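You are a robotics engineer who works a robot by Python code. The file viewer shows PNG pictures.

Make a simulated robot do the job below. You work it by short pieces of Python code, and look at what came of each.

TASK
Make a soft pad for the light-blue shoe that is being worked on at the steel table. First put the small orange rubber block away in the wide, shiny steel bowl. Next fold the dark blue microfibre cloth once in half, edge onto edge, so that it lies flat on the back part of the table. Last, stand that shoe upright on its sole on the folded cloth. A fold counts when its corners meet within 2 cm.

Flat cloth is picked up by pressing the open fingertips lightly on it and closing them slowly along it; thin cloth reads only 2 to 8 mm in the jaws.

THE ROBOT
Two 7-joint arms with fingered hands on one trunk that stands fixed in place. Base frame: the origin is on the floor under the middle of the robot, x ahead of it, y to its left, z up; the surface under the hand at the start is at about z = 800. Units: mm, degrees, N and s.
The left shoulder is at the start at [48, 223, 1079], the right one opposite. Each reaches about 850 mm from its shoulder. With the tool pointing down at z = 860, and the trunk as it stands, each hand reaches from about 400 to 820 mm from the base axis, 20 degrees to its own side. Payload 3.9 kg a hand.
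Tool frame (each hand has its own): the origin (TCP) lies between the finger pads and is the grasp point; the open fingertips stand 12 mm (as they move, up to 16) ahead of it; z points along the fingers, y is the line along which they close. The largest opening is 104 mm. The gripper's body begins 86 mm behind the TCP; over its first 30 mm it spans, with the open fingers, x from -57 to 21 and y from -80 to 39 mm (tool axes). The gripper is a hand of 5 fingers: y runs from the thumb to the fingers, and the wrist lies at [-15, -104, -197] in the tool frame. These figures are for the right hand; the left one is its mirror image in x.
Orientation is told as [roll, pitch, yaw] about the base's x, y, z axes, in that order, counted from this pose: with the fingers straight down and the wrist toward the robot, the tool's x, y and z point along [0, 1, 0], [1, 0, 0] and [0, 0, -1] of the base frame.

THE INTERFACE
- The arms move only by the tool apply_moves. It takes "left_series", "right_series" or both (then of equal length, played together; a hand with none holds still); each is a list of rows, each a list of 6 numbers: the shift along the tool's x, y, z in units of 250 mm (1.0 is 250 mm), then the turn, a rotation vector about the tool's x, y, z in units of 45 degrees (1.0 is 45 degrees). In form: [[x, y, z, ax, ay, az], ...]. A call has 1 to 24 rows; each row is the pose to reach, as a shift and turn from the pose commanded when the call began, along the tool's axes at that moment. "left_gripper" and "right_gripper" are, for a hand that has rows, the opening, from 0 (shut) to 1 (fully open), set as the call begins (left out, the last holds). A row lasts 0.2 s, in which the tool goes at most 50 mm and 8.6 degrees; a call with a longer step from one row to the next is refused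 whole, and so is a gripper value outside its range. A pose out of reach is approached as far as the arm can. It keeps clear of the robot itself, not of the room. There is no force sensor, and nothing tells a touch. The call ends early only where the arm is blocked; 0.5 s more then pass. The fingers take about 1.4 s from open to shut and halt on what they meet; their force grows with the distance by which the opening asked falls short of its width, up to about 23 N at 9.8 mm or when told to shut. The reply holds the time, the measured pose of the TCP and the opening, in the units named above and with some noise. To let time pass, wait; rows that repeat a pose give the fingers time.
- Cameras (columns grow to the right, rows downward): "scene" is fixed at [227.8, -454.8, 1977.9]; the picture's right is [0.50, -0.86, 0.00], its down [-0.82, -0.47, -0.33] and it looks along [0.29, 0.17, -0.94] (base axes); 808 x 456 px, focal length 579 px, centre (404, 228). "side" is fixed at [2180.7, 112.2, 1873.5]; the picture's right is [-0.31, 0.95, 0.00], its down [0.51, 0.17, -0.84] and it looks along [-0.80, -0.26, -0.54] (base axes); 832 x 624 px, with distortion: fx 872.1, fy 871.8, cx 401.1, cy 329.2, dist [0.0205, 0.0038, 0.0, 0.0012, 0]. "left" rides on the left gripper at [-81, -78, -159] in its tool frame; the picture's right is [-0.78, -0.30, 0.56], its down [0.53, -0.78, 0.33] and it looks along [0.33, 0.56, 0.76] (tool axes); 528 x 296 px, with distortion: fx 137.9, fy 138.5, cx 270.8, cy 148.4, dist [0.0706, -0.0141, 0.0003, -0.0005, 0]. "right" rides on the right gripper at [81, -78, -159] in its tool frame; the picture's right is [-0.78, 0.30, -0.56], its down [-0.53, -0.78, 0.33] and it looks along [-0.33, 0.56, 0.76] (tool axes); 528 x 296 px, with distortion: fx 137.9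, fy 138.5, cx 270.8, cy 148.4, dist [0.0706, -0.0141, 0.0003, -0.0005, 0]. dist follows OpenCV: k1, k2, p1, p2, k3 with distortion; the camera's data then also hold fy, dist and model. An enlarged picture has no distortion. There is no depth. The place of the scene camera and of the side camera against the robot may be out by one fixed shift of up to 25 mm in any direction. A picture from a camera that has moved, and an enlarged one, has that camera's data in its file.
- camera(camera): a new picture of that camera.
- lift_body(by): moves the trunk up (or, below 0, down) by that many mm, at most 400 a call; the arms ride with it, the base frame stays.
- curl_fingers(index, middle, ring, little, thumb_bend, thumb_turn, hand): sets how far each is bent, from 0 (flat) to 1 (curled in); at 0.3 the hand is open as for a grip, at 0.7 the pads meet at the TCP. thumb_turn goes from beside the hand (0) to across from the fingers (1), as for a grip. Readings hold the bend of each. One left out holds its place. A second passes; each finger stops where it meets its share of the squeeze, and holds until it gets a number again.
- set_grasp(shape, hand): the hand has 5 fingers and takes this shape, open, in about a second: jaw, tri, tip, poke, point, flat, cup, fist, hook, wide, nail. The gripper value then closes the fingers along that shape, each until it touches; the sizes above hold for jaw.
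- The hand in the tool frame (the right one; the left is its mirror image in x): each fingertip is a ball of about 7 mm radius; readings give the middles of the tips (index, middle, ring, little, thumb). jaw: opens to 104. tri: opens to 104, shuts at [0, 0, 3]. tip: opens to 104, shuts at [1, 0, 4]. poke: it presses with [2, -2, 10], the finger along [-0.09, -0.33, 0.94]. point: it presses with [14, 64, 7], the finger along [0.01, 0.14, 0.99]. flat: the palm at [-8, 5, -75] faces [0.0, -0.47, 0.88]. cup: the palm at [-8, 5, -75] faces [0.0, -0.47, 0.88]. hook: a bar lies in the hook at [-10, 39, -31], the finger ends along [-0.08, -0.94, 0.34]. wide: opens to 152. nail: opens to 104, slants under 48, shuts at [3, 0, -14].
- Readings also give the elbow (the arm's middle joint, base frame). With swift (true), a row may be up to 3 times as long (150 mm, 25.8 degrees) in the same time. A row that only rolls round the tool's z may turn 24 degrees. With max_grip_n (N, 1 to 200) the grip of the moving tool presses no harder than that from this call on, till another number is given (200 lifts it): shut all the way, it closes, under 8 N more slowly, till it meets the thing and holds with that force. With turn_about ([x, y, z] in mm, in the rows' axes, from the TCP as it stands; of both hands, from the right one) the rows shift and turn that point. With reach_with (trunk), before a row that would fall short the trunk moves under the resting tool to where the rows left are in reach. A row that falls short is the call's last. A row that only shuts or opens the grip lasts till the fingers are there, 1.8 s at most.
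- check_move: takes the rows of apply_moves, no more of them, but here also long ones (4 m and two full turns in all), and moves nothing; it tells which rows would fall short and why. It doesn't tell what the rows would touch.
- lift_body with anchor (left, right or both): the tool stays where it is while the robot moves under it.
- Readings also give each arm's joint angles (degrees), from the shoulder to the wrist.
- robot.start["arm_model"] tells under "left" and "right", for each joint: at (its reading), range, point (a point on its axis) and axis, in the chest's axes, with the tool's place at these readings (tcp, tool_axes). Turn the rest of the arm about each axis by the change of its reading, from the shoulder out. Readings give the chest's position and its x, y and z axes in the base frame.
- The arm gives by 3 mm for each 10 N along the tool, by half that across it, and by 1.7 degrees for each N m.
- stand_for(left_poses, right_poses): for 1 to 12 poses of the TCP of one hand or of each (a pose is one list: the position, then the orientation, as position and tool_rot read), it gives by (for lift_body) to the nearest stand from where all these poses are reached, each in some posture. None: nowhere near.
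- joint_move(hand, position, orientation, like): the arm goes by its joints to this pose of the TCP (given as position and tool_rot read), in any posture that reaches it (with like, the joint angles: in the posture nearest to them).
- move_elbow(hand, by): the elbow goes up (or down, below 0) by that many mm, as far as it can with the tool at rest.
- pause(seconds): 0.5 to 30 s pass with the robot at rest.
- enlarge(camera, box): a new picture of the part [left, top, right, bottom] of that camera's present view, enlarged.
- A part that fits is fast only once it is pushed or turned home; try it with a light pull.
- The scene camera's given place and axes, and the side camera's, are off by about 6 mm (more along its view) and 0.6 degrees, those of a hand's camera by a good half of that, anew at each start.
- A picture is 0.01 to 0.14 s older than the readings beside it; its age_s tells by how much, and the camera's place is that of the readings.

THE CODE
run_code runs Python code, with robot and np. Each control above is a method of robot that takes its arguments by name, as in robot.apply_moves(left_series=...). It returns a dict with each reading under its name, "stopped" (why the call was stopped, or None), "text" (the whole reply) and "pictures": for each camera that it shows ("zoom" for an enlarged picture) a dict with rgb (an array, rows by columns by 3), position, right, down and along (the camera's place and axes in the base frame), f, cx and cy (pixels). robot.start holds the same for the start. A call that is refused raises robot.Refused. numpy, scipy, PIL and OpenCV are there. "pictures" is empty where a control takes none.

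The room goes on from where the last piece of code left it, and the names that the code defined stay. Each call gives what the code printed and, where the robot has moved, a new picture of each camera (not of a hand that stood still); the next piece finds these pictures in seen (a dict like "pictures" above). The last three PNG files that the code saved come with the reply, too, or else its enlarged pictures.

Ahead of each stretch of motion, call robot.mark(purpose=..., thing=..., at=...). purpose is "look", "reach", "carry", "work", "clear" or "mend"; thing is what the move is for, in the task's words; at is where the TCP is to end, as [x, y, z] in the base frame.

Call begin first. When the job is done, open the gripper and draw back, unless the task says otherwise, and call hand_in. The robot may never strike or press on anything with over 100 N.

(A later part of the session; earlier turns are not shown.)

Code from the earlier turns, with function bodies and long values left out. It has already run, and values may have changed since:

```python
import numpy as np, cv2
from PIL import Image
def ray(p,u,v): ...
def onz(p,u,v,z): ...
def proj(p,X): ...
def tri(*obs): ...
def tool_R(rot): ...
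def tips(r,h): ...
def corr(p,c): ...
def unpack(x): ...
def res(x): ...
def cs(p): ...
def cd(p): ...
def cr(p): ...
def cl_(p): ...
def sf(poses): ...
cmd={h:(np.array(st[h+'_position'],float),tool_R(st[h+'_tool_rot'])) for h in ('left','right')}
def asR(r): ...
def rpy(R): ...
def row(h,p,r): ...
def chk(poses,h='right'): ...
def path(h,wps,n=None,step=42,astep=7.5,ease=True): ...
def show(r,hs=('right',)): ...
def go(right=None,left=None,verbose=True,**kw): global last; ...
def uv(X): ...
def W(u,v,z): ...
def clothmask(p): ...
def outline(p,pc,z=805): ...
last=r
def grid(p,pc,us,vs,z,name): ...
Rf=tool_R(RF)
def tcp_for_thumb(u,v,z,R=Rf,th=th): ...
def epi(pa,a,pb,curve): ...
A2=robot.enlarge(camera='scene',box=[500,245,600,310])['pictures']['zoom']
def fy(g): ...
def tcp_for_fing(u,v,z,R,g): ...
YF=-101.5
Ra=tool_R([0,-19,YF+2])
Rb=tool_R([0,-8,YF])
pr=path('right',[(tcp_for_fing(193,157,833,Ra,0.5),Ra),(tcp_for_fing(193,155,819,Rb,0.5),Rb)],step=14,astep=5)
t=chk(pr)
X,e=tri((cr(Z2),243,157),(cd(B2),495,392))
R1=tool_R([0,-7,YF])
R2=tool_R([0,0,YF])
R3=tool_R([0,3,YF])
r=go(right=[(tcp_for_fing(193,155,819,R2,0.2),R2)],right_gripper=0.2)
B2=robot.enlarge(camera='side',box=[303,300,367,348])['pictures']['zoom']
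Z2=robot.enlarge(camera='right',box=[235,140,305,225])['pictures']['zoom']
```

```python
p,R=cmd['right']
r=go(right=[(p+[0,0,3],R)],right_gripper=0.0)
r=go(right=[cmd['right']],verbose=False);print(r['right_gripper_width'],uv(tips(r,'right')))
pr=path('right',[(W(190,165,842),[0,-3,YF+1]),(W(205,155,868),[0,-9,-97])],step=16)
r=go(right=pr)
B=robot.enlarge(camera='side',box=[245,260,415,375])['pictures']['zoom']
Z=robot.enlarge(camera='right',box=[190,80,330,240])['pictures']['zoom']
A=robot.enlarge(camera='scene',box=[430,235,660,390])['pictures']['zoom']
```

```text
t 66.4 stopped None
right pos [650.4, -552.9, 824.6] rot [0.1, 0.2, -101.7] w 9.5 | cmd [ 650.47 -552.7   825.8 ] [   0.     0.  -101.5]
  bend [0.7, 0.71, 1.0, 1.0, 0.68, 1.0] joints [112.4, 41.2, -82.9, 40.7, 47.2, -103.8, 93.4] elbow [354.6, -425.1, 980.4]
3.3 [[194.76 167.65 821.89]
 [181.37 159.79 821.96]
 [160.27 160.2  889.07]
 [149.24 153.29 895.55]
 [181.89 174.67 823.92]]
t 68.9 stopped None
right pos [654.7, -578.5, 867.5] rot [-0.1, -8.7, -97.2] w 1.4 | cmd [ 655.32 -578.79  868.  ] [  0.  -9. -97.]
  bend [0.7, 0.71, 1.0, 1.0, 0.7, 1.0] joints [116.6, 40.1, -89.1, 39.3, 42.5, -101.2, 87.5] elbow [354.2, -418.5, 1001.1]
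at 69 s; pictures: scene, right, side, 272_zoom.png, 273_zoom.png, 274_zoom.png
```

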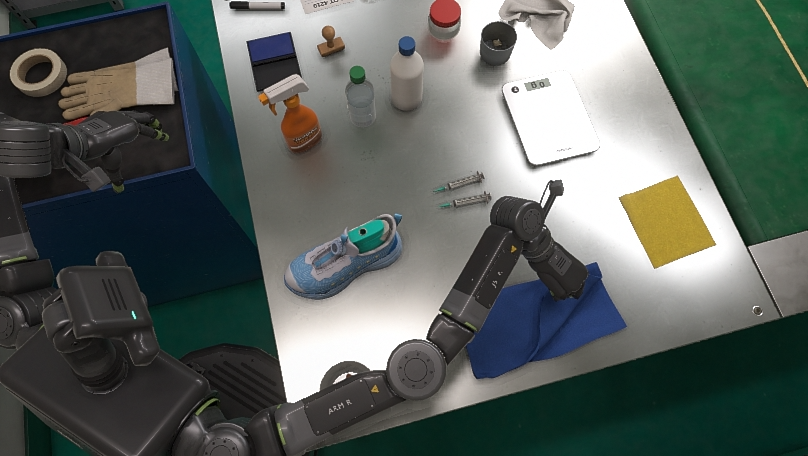

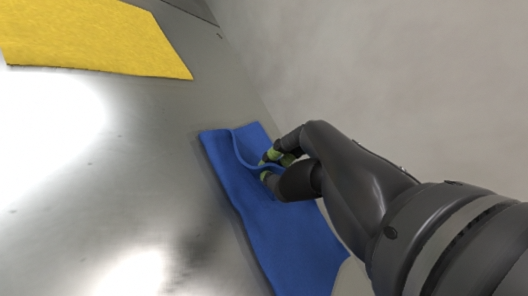

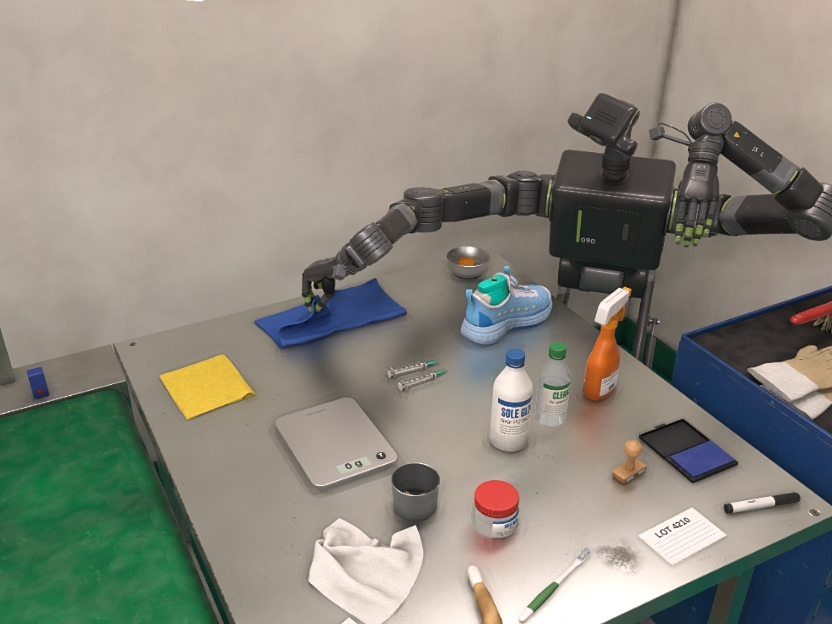

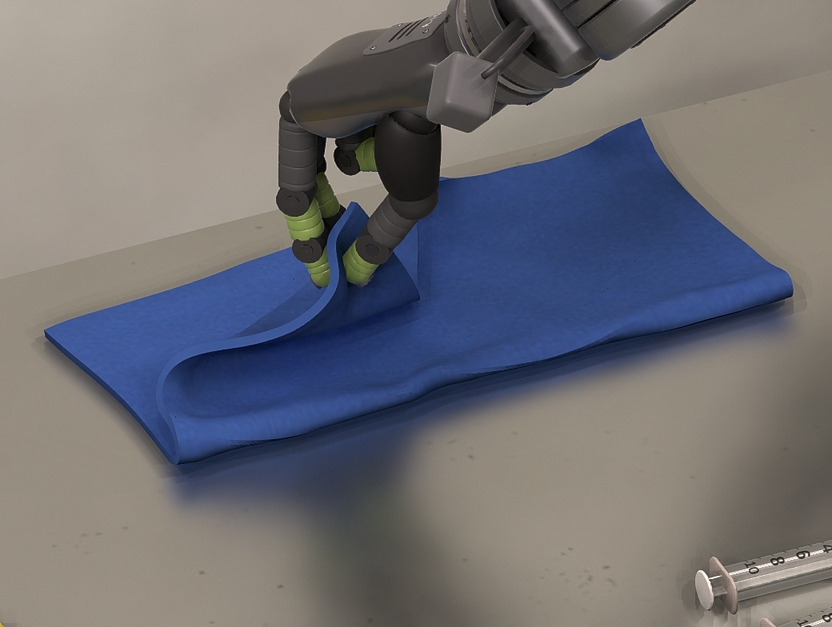

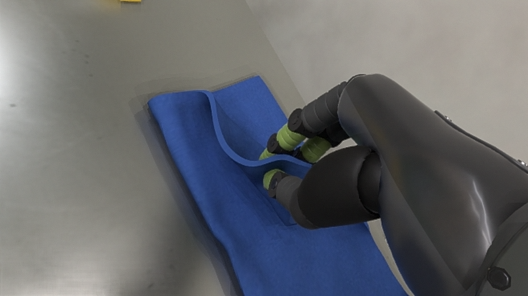

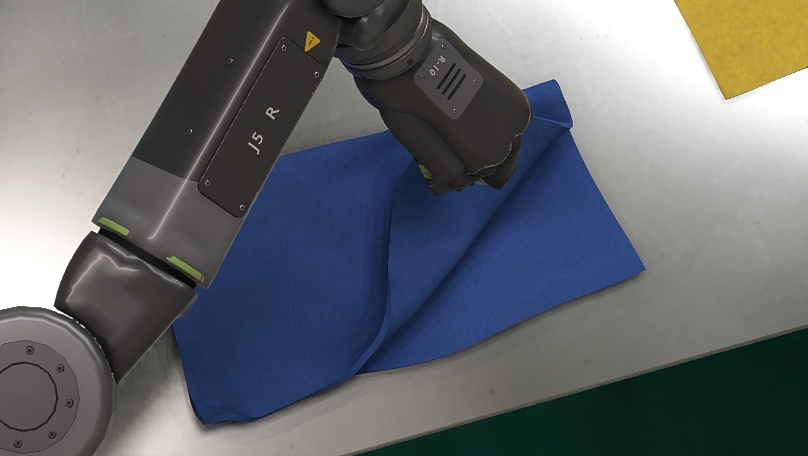

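```python
bf=uv(tri((cs(A),646,270),(cd(B),44,331))[0])[0];print('botFar',bf,'foldFar',uv(tri((cs(A),555,79),(cd(B),176,460))[0]))
print('topNear',uv(tri((cs(A),205,424),(cd(B),641,119))[0]))
RE=[12,-18,-87]
pr=path('right',[(W(240,135,892),[4,-13,-93]),(W(275,102,880),[9,-17,-89]),(W(bf[0]-27,bf[1]+30,848),RE)],step=20)
t=chk(pr+[(W(bf[0]-15,bf[1]+18,825),RE),(W(bf[0]+5,bf[1]-5,825),RE)]);print(len(pr),t[:250])
if t.startswith('every') or 'row 1'+str(len(pr)+2-10) in t:
    robot.mark(purpose='work',thing='far corner of the dark blue microfibre cloth',at=[float(a) for a in W(bf[0]-18,bf[1]+20,825)])
    r=go(right=pr)
    B=robot.enlarge(camera='side',box=[235,265,365,365])['pictures']['zoom']
    Z=robot.enlarge(camera='right',box=[190,80,330,240])['pictures']['zoom']
    A=robot.enlarge(camera='scene',box=[430,235,660,390])['pictures']['zoom']
```

```text
botFar [323.77  47.11 804.66] foldFar [[309.79 190.17 810.94]]
topNear [[ -3.15  23.36 824.87]]
8 every row is in reach
right fingertips at the last pose, as now bent (base frame): [[672.0, -753.0, 825.0], [651.0, -751.0, 821.0], [622.0, -725.0, 878.0], [609.0, -725.0, 881.0], [663.0, -742.0, 822.0]]
t 71.1 stopped None
right pos [663.3, -699.0, 845.5] rot [11.8, -17.8, -87.2] w 0.7 | cmd [ 664.21 -698.83  848.  ] [ 12. -18. -87.]
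  bend [0.69, 0.71, 1.0, 1.0, 0.7, 1.0] joints [111.0, 54.3, -87.3, 45.7, 35.1, -74.3, 86.2] elbow [303.5, -477.7, 969.9]
at 71 s; pictures: scene, right, side, 278_zoom.png, 279_zoom.png, 280_zoom.png
```

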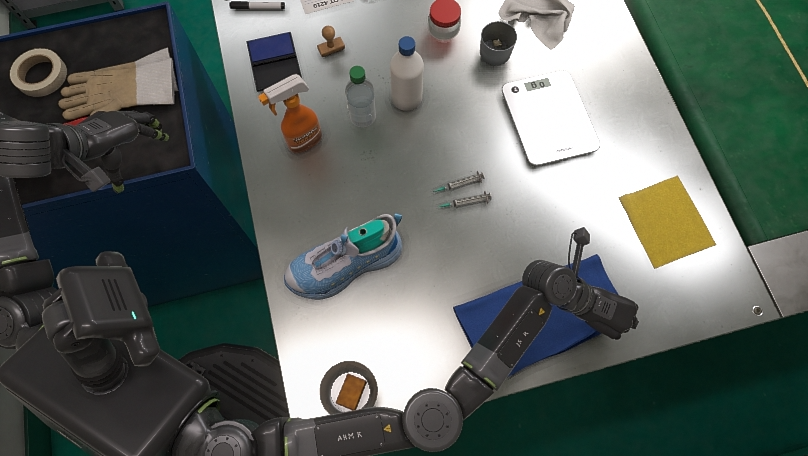

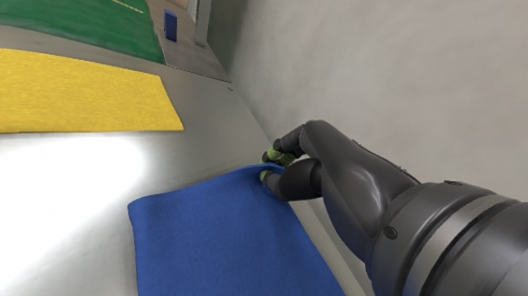

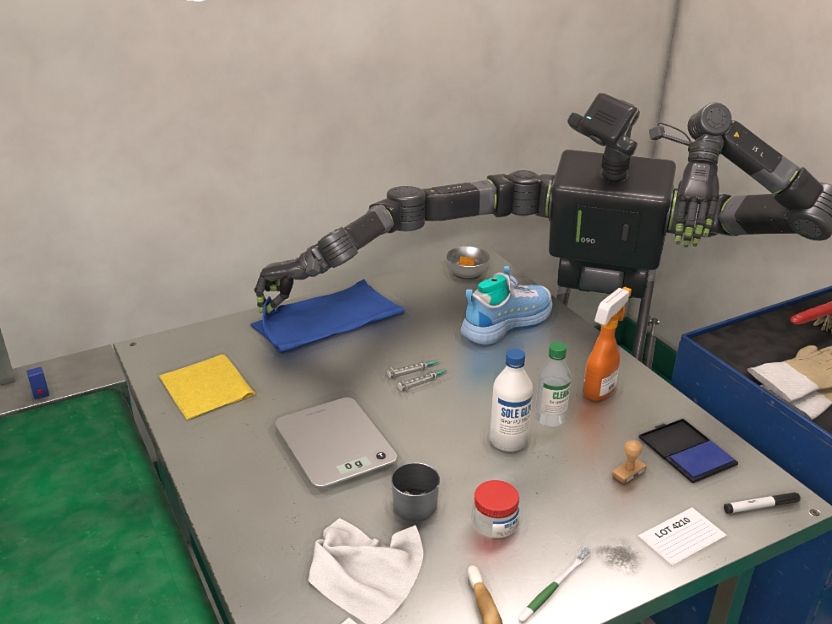

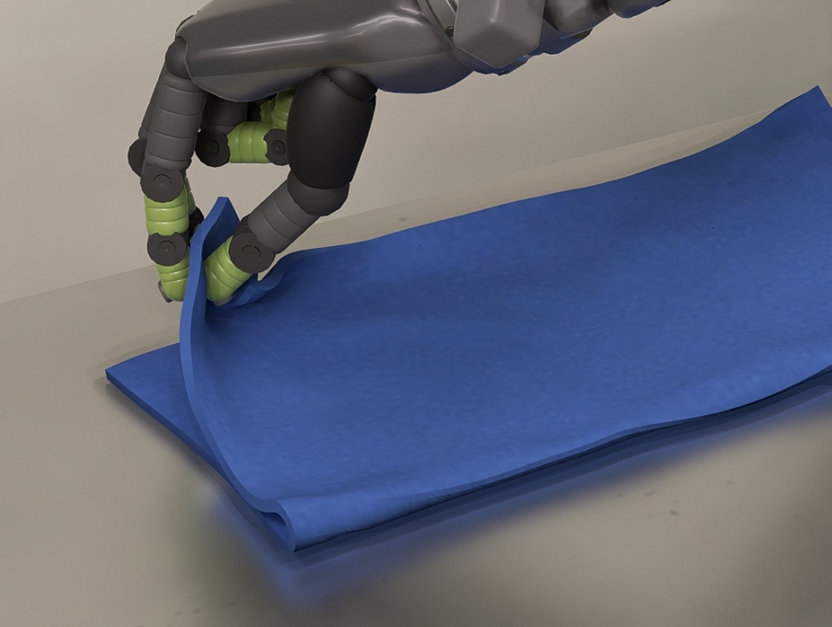

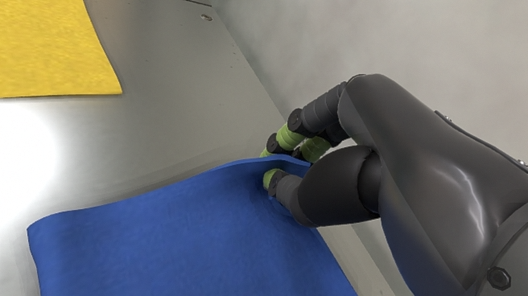

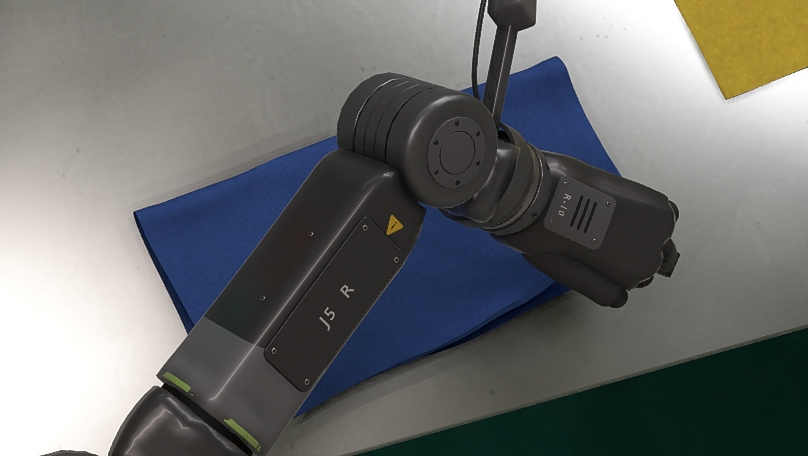

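```python
bf=uv(onz(cd(B),106,371,805))[0];print('botFar',bf)
print('foldFar',uv(tri((cs(A),556,56),(cd(B),296,535))[0]),uv(onz(cr(Z),28,228,810)))
print('foldNear',uv(onz(cs(A),133,210,809)))
print('topNear',[uv(onz(cd(B),818,86,z)) for z in (820,825,830)])
print(uv(tips(last,'right')))
print('held tip',[uv(onz(cd(B),222,198,z)) for z in (860,865,870,875)])
B2=robot.enlarge(camera='side',box=[335,265,415,325])['pictures']['zoom']
B3=robot.enlarge(camera='side',box=[240,288,324,355])['pictures']['zoom']
```

```text
botFar [334.96  57.52 805.  ]
foldFar [[315.37 205.42 814.06]] [[318.61 207.31 810.  ]]
foldNear [[ -6.39 174.59 809.  ]]
topNear [array([[ 20.67,   6.75, 820.  ]]), array([[ 24.36,  14.98, 825.  ]]), array([[ 28.05,  23.21, 830.  ]])]
[[308.73  78.94 846.75]
 [292.37  66.17 841.94]
 [254.88  63.71 899.39]
 [244.4   54.23 902.79]
 [295.57  79.85 844.53]]
held tip [array([[281.63,  48.49, 860.  ]]), array([[284.18,  56.83, 865.  ]]), array([[286.73,  65.18, 870.  ]]), array([[289.28,  73.52, 875.  ]])]
at 71 s; pictures: 282_zoom.png, 283_zoom.png
```

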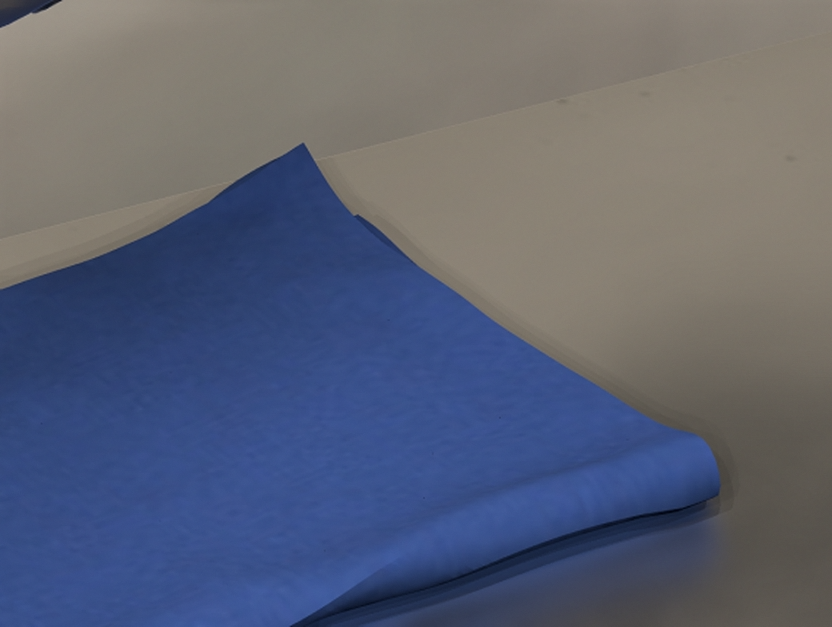

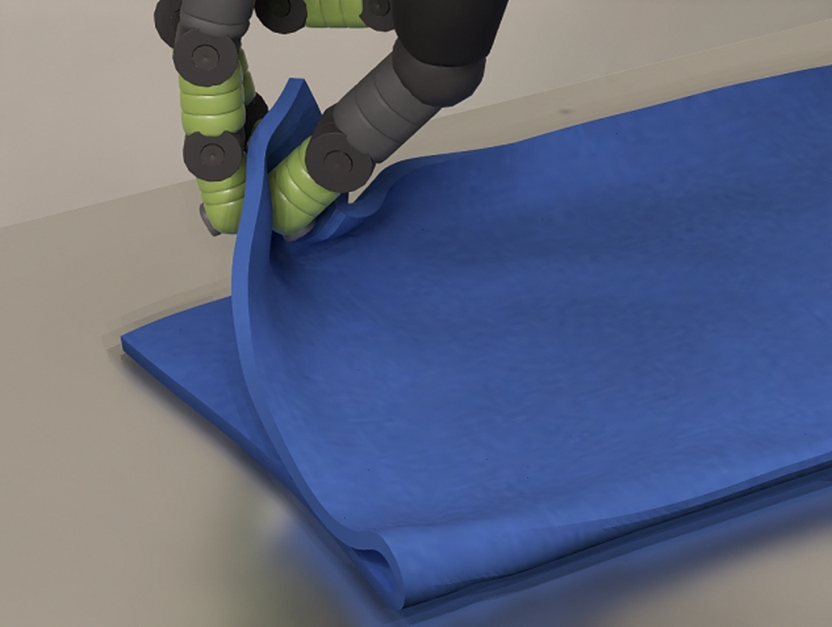

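```python
print('botNear',uv(onz(cd(B2),357,215,805)))
pr=path('right',[(W(302,88,840),RE),(W(307,89,827),RE)],step=9)
r=go(right=pr)
print(uv(tips(r,'right')))
B3=robot.enlarge(camera='side',box=[240,288,324,355])['pictures']['zoom']
A=robot.enlarge(camera='scene',box=[430,235,660,390])['pictures']['zoom']
B2=robot.enlarge(camera='side',box=[335,265,415,325])['pictures']['zoom']
```

```text
botNear [[ 12.87  19.68 805.  ]]
t 72.5 stopped None
right pos [679.7, -698.4, 826.3] rot [11.8, -17.8, -87.2] w 0.7 | cmd [ 679.86 -697.78  827.  ] [ 12. -18. -87.]
  bend [0.69, 0.71, 1.0, 1.0, 0.7, 1.0] joints [111.0, 50.3, -91.6, 38.7, 38.0, -70.1, 86.9] elbow [322.4, -465.8, 968.9]
[[319.81  91.05 827.55]
 [303.45  78.28 822.74]
 [265.96  75.82 880.19]
 [255.47  66.34 883.59]
 [306.65  91.95 825.33]]
at 73 s; pictures: scene, right, side, 285_zoom.png, 286_zoom.png, 287_zoom.png
```

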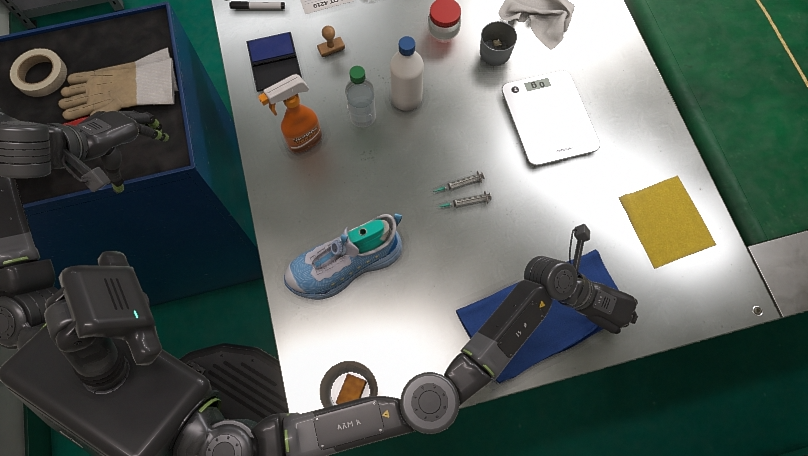

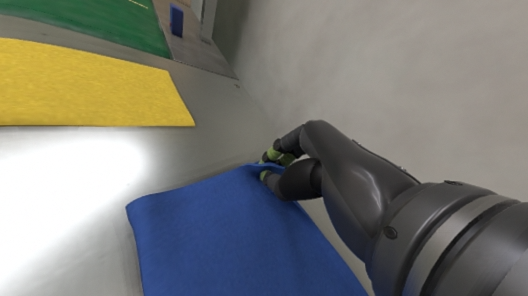

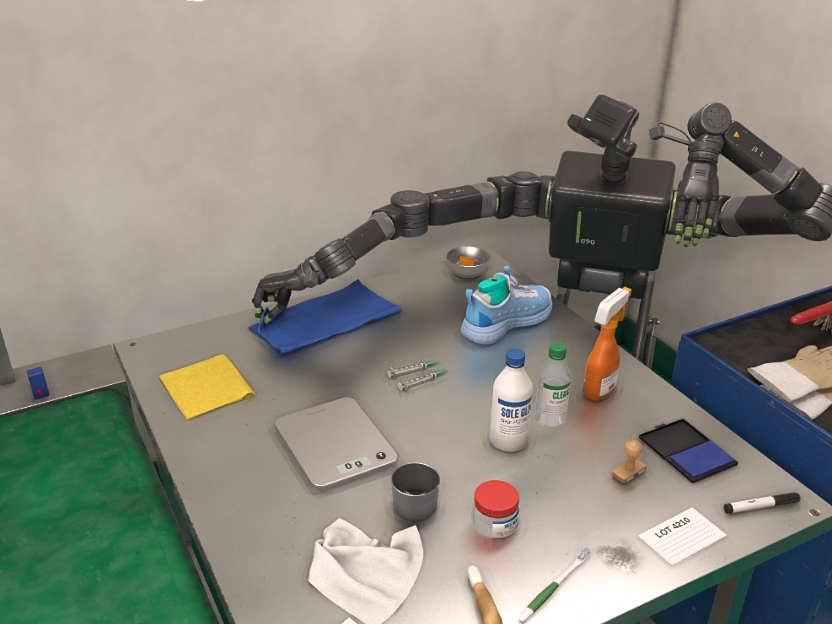

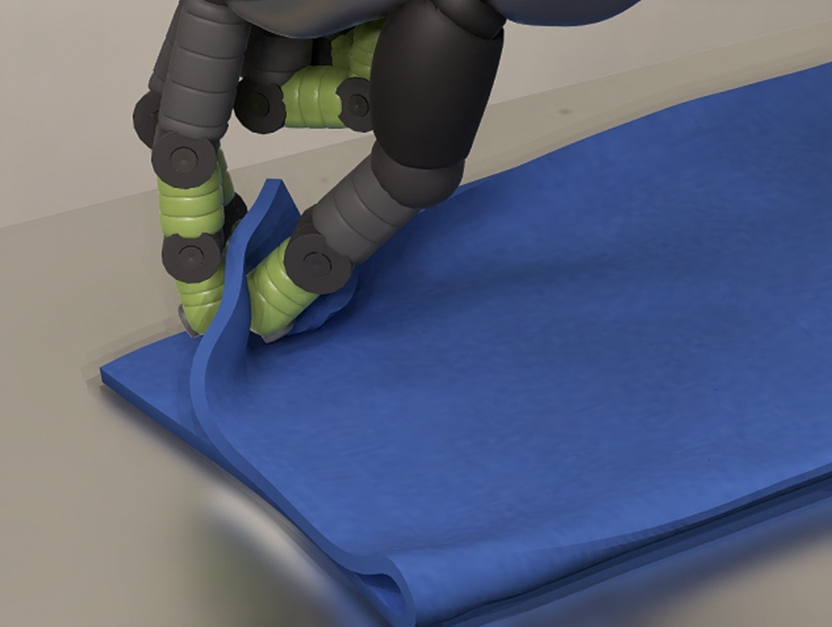

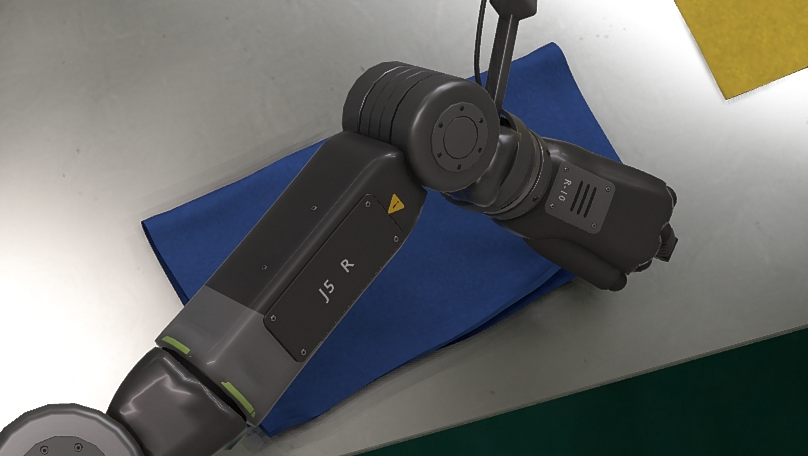

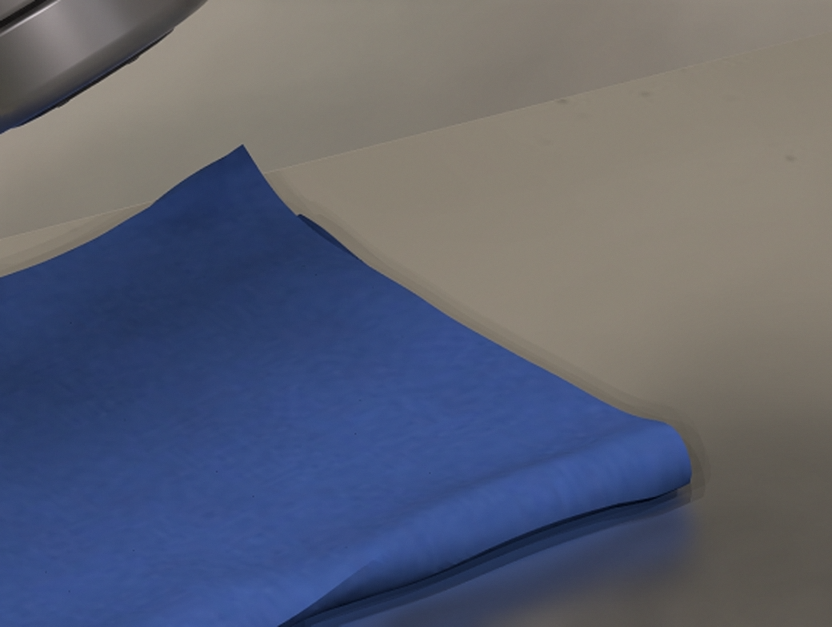

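```python
print('botFar',uv(onz(cd(B3),101,368,805)),'foldFar',uv(onz(cs(A),555,42,812)))
robot.mark(purpose='clear',thing='far corner of the dark blue microfibre cloth',at=[float(a) for a in W(322,76,835)])
Re=tool_R(RE);yd=Re@np.array([0,1.,0])
p0=cmd['right'][0]
# open while the hand moves outward, so that the thumb stays and the fingers give way
pr=[(p0+yd*s+[0,0,1.5],Re) for s in (8,16,20)]
print(chk(pr+[(p0+yd*20+np.array([0,-25.,0]),Re)])[:200])
r=go(right=pr,right_gripper=0.42)
print(uv(tips(r,'right')))
B3=robot.enlarge(camera='side',box=[230,288,314,355])['pictures']['zoom']
Z=robot.enlarge(camera='right',box=[210,110,330,240])['pictures']['zoom']
```

```text
botFar [[343.93  68.37 805.  ]] foldFar [[319.86 215.68 812.  ]]
right hand would fall short: row 4 (row 4: the arm is stretched; short by 5.0 mm and 0.0 degrees; the last pose is in reach with the trunk moved by -50.0 mm; with reach_with the robot looks for a plac
t 73.7 stopped None
right pos [680.6, -717.5, 833.8] rot [11.8, -17.8, -87.2] w 44.3 | cmd [ 680.85 -716.77  834.68] [ 12. -18. -87.]
  bend [0.53, 0.53, 0.95, 0.97, 0.53, 1.0] joints [111.4, 47.3, -90.4, 29.5, 38.9, -65.8, 81.8] elbow [337.1, -447.5, 969.5]
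[[348.23  63.99 840.48]
 [337.77  50.49 837.13]
 [281.86  63.81 878.52]
 [271.53  53.76 882.66]
 [301.27  95.   820.92]]
at 74 s; pictures: scene, right, side, 291_zoom.png, 292_zoom.png
```

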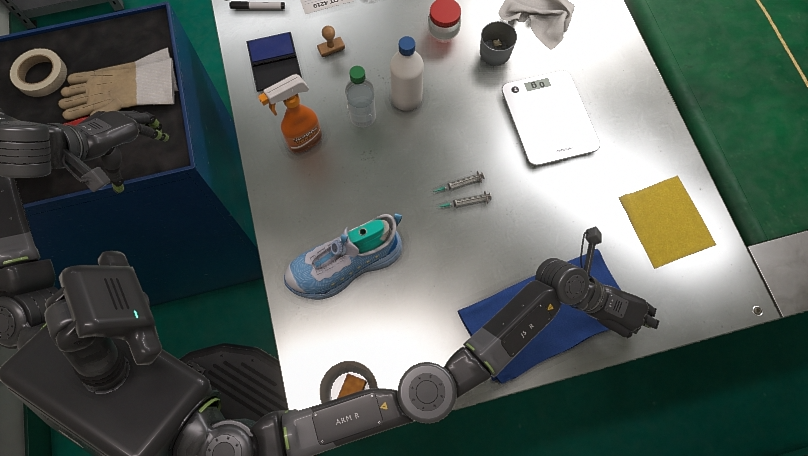

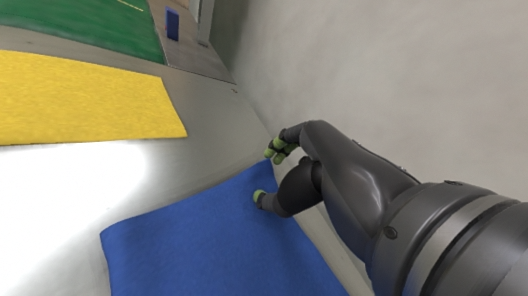

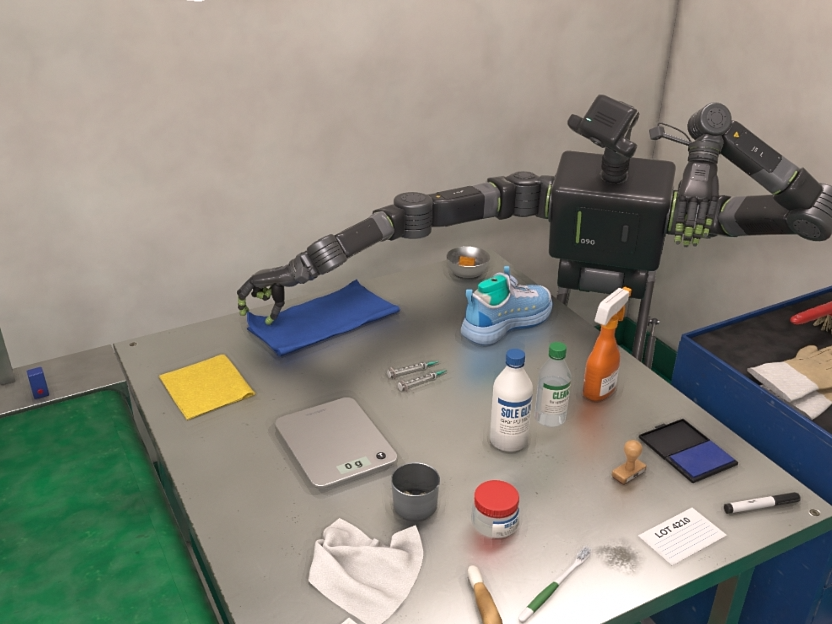

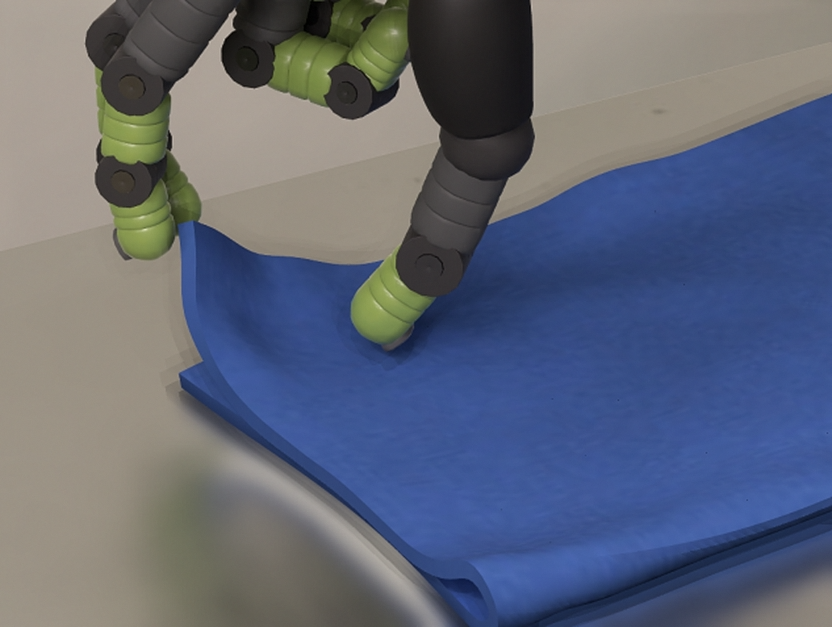

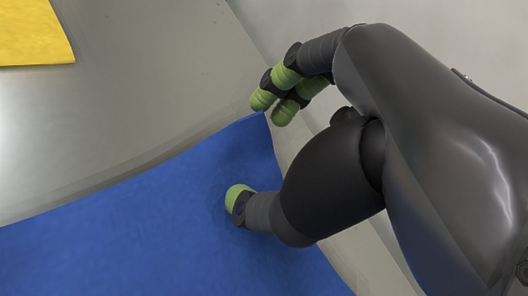

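```python
X,e=tri((cr(Z),264,112),(cd(B3),186,223));print('topFar',uv(X),e,'botFar',uv(onz(cd(B3),180,374,805)))
th2=np.array([-0.3,-29.5,3.0])
Rs1=tool_R([12,-25,-84]);Rs2=tool_R([12,-31,-80])
pr=[(tcp_for_thumb(308,89,820.5,tool_R([12,-21,-86]),th2),tool_R([12,-21,-86])),(tcp_for_thumb(316,82,819,Rs1,th2),Rs1),(tcp_for_thumb(324,75,818,tool_R([12,-28,-82]),th2),tool_R([12,-28,-82])),(tcp_for_thumb(331,69,817,Rs2,th2),Rs2)]
t=chk(pr);print(t)
if t.startswith('every'):
    robot.mark(purpose='work',thing='far corner of the dark blue microfibre cloth',at=[float(a) for a in pr[-1][0]])
    r=go(right=pr)
    print(uv(tips(r,'right')))
    B3=robot.enlarge(camera='side',box=[225,288,309,355])['pictures']['zoom']
    Z=robot.enlarge(camera='right',box=[200,140,320,260])['pictures']['zoom']
```

```text
topFar [[341.67  65.34 845.55]] [1.1621443474648554, 1.1621443474648412] botFar [[347.99  69.38 805.  ]]
every row is in reach
right fingertips at the last pose, as now bent (base frame): [[700.0, -776.0, 847.0], [683.0, -781.0, 844.0], [645.0, -728.0, 872.0], [631.0, -728.0, 877.0], [682.0, -728.0, 816.0]]
t 75.1 stopped None
right pos [685.6, -751.7, 832.3] rot [11.7, -30.8, -79.6] w 44.3 | cmd [ 686.24 -752.35  834.76] [ 12. -31. -80.]
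  bend [0.53, 0.53, 0.95, 0.96, 0.53, 1.0] joints [108.4, 52.3, -94.3, 35.6, 28.0, -55.0, 87.8] elbow [315.6, -471.1, 955.6]
[[375.6   48.42 845.02]
 [367.6   33.25 842.05]
 [303.82  43.66 871.05]
 [294.13  34.93 873.74]
 [329.76  69.67 813.45]]
at 75 s; pictures: scene, right, side, 296_zoom.png, 297_zoom.png
```

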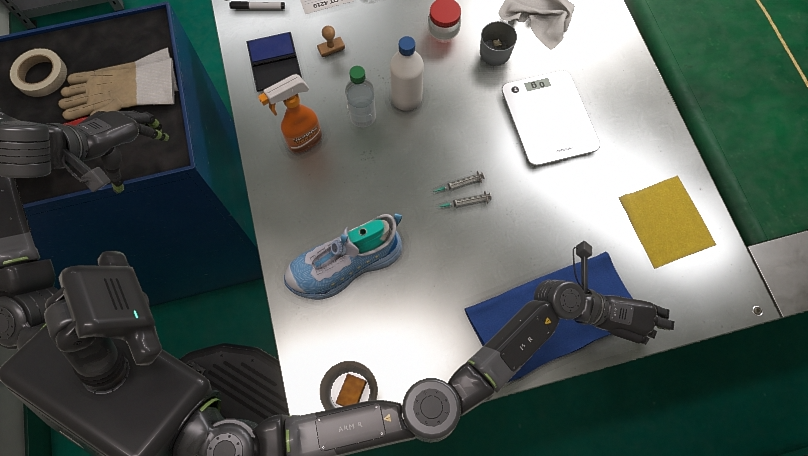

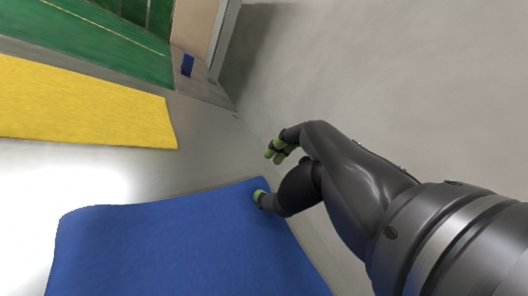

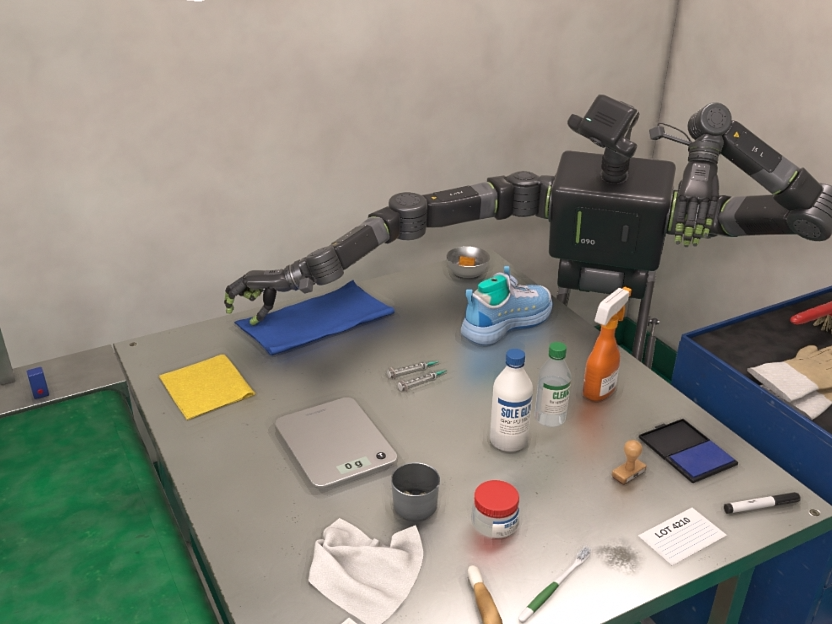

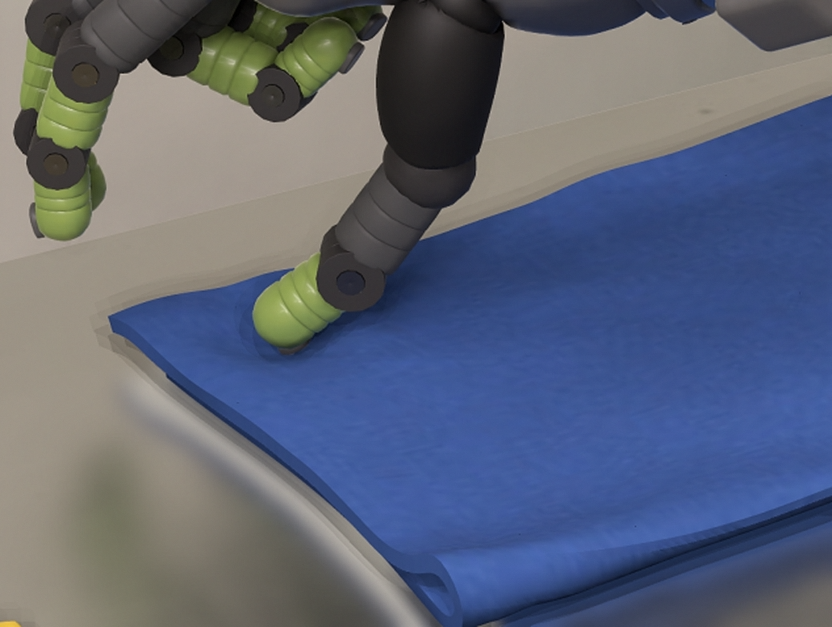

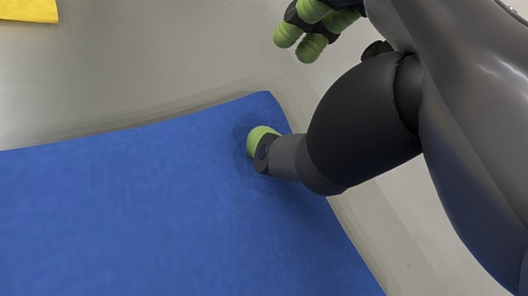

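```python
X,e=tri((cr(Z),269,91),(cd(B3),110,317));print('topFar',uv(X),e,'botFar',uv(onz(cd(B3),166,372,804.5)))
robot.mark(purpose='clear',thing='dark blue microfibre cloth',at=[float(a) for a in W(300,150,880)])
p0=cmd['right'][0]
pr=path('right',[(p0+[0,4,22],Rs2),(W(300,140,885),[4,-28,-62])],step=32)
print(chk(pr)[:80])
r=go(right=pr)
B=robot.enlarge(camera='side',box=[220,260,410,385])['pictures']['zoom']
B3=robot.enlarge(camera='side',box=[220,295,304,362])['pictures']['zoom']
A=robot.enlarge(camera='scene',box=[445,235,685,390])['pictures']['zoom']
```

```text
topFar [[368.62  43.09 813.24]] [0.3655194016660995, 0.3655194016659628] botFar [[360.82  60.82 804.5 ]]
every row is in reach
right fingertips at the last pose, as now bent (base frame
t 76.5 stopped None
right pos [711.9, -655.7, 885.8] rot [4.2, -27.7, -62.3] w 44.3 | cmd [ 711.28 -657.01  885.  ] [  4. -28. -62.]
  bend [0.53, 0.53, 0.95, 0.96, 0.53, 1.0] joints [115.8, 55.4, -93.3, 54.4, 33.2, -63.6, 73.8] elbow [295.0, -480.0, 981.0]
at 77 s; pictures: scene, right, side, 301_zoom.png, 302_zoom.png, 303_zoom.png
```

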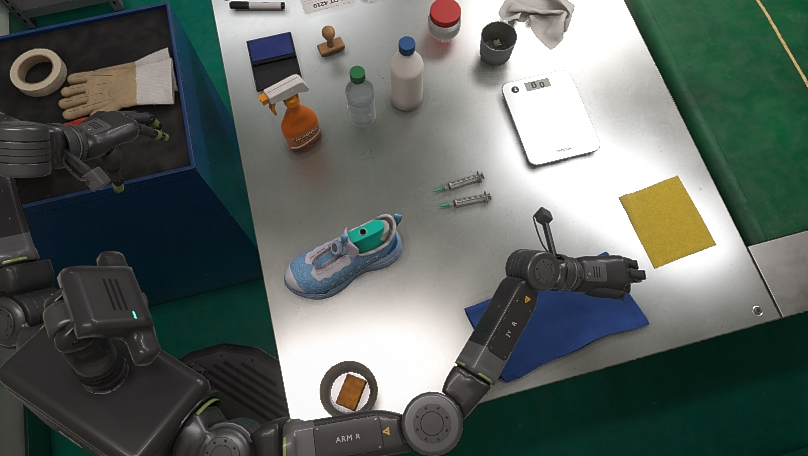

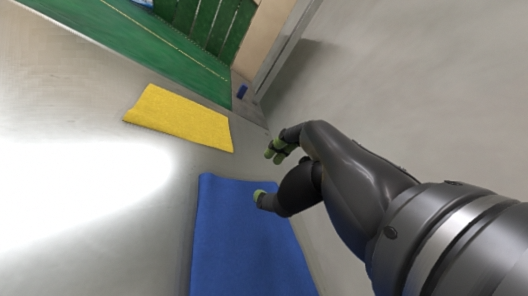

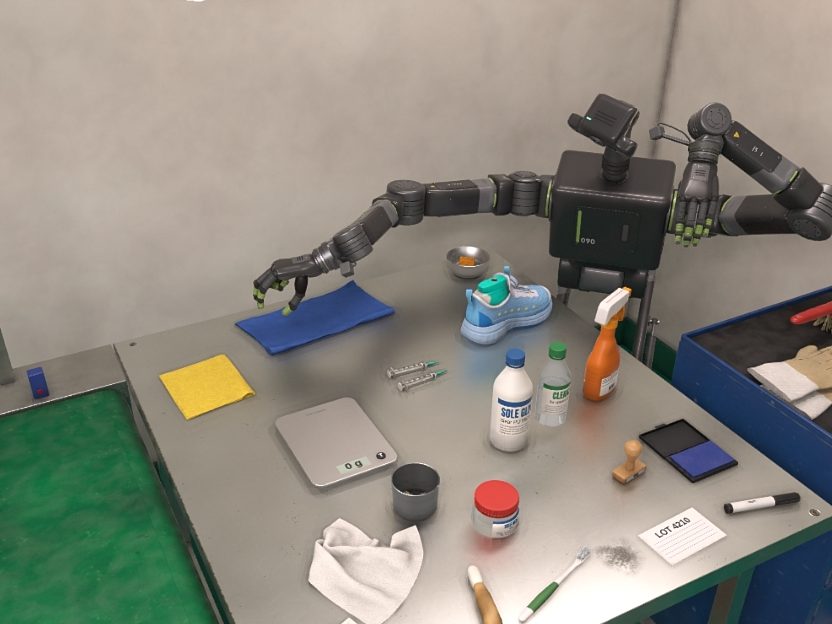

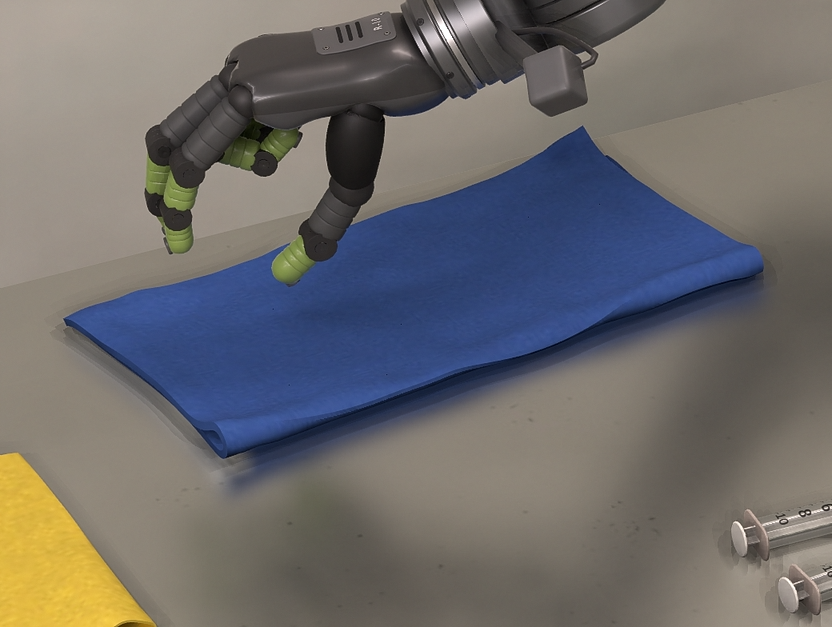

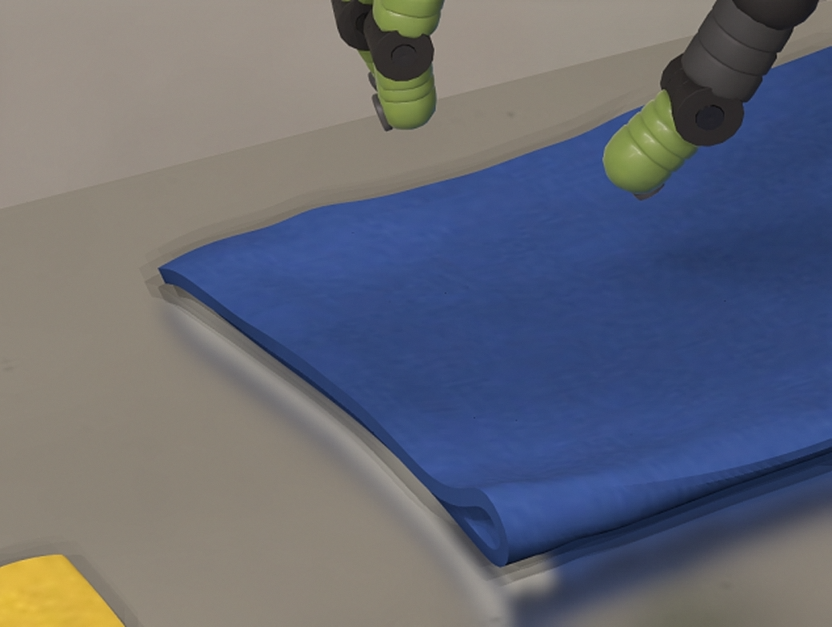

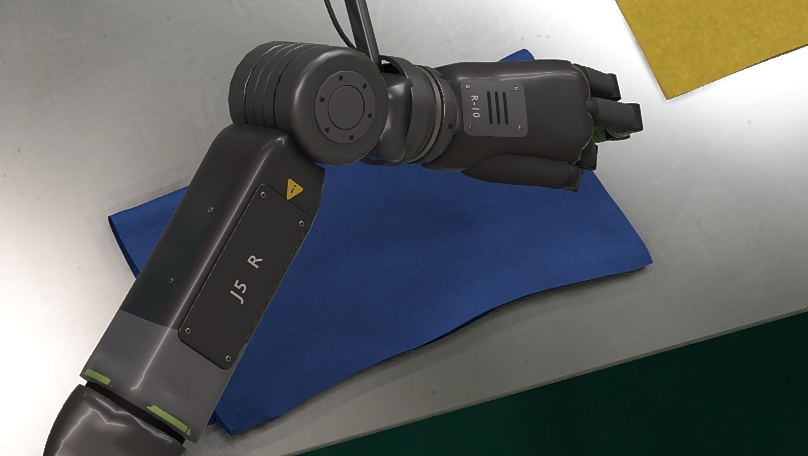

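```python
print('topFar',uv(tri((cs(A),652,263),(cd(B3),160,268))[0]),'botFar~',uv(onz(cd(B3),222,321,804.5)))
print('fold far bottom',uv(onz(cd(B3),505,566,800.5)),uv(onz(cd(B3),650,522,800.5)),uv(onz(cd(B3),820,463,800.5)))
print('fold far (scene)',uv(onz(cs(A),526,48,810)))
print('fold near (scene)',uv(onz(cs(A),108,217,810)),'topNear',uv(tri((cs(A),232,435),(cd(B),583,126))[0]),'botNear',uv(onz(cd(B),608,154,805)))
Z=robot.enlarge(camera='right',box=[175,150,255,230])['pictures']['zoom']
B4=robot.enlarge(camera='side',box=[255,330,295,360])['pictures']['zoom']
X,e=tri((cs(A),528,50),(cd(B3),487,490));print('crest end',uv(X),e)
```

```text
topFar [[368.07  40.31 806.46]] botFar~ [[360.98  68.44 804.5 ]]
fold far bottom [[334.26 196.3  800.5 ]] [[297.3  194.45 800.5 ]] [[252.01 189.23 800.5 ]]
fold far (scene) [[339.81 206.52 810.  ]]
fold near (scene) [[ 14.84 163.8  810.  ]] topNear [[ 49.66   2.69 822.68]] botNear [[ 37.19  10.45 805.  ]]
crest end [[336.19 200.86 824.68]] [1.953745117984307, 1.9537451179841743]
at 77 s; pictures: 305_zoom.png, 306_zoom.png
```

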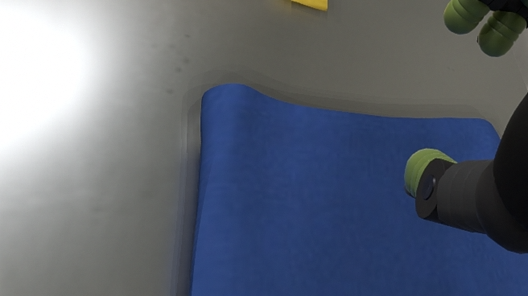

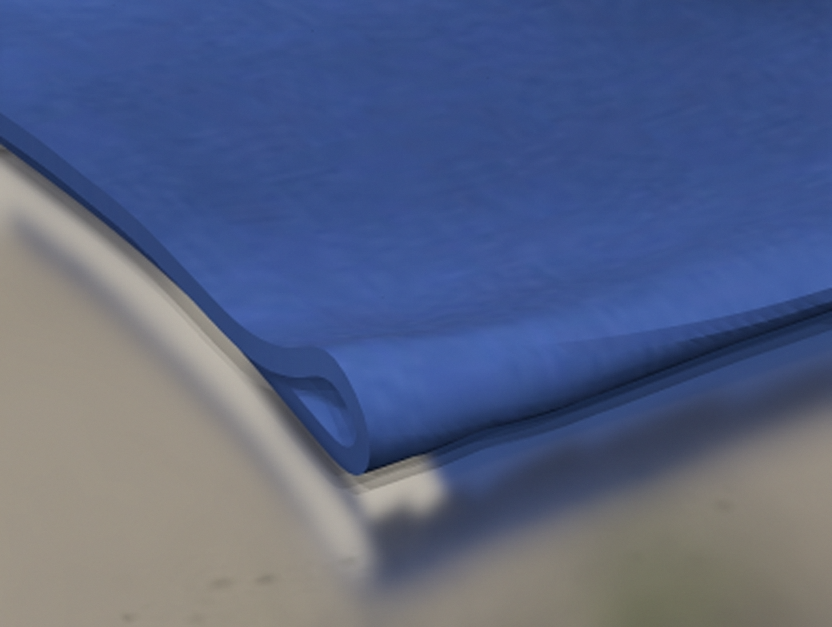

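```python
Rp=tool_R([4,-29,-58])
robot.mark(purpose='work',thing='fold of the dark blue microfibre cloth',at=[float(a) for a in tcp_for_thumb(319,204,814.5,Rp,th2)])
pr=path('right',[(tcp_for_thumb(320,186,845,Rp,th2),Rp),(tcp_for_thumb(322,189,831,Rp,th2),Rp)],step=25)
pr+=[(tcp_for_thumb(*q,Rp,th2),Rp) for q in [(321.5,192,825),(321,196,821),(320,200,818)]]
t=chk(pr+[(tcp_for_thumb(319,205,814,Rp,th2),Rp)]);print(t[:200])
if t.startswith('every'):
    r=go(right=pr)
    print(uv(tips(r,'right')))
    B3=robot.enlarge(camera='side',box=[220,295,304,362])['pictures']['zoom']
    B4=robot.enlarge(camera='side',box=[250,325,300,362])['pictures']['zoom']
```

```text
every row is in reach
right fingertips at the last pose, as now bent (base frame): [[806.0, -664.0, 841.0], [791.0, -674.0, 840.0], [742.0, -634.0, 873.0], [731.0, -637.0, 878.0], [771.0, -625.0, 813.
t 79.3 stopped None
right pos [781.0, -650.2, 833.6] rot [4.2, -28.5, -58.4] w 44.5 | cmd [ 781.04 -649.76  834.94] [  4. -29. -58.]
  bend [0.53, 0.53, 0.95, 0.96, 0.53, 1.0] joints [107.9, 36.7, -89.9, 20.3, 35.8, -44.5, 66.6] elbow [371.9, -403.2, 957.4]
[[371.85 196.95 844.27]
 [368.64 179.88 843.2 ]
 [306.82 173.78 877.24]
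 [300.44 162.9  881.48]
 [320.3  199.9  817.51]]
at 79 s; pictures: scene, right, side, 309_zoom.png, 310_zoom.png
```

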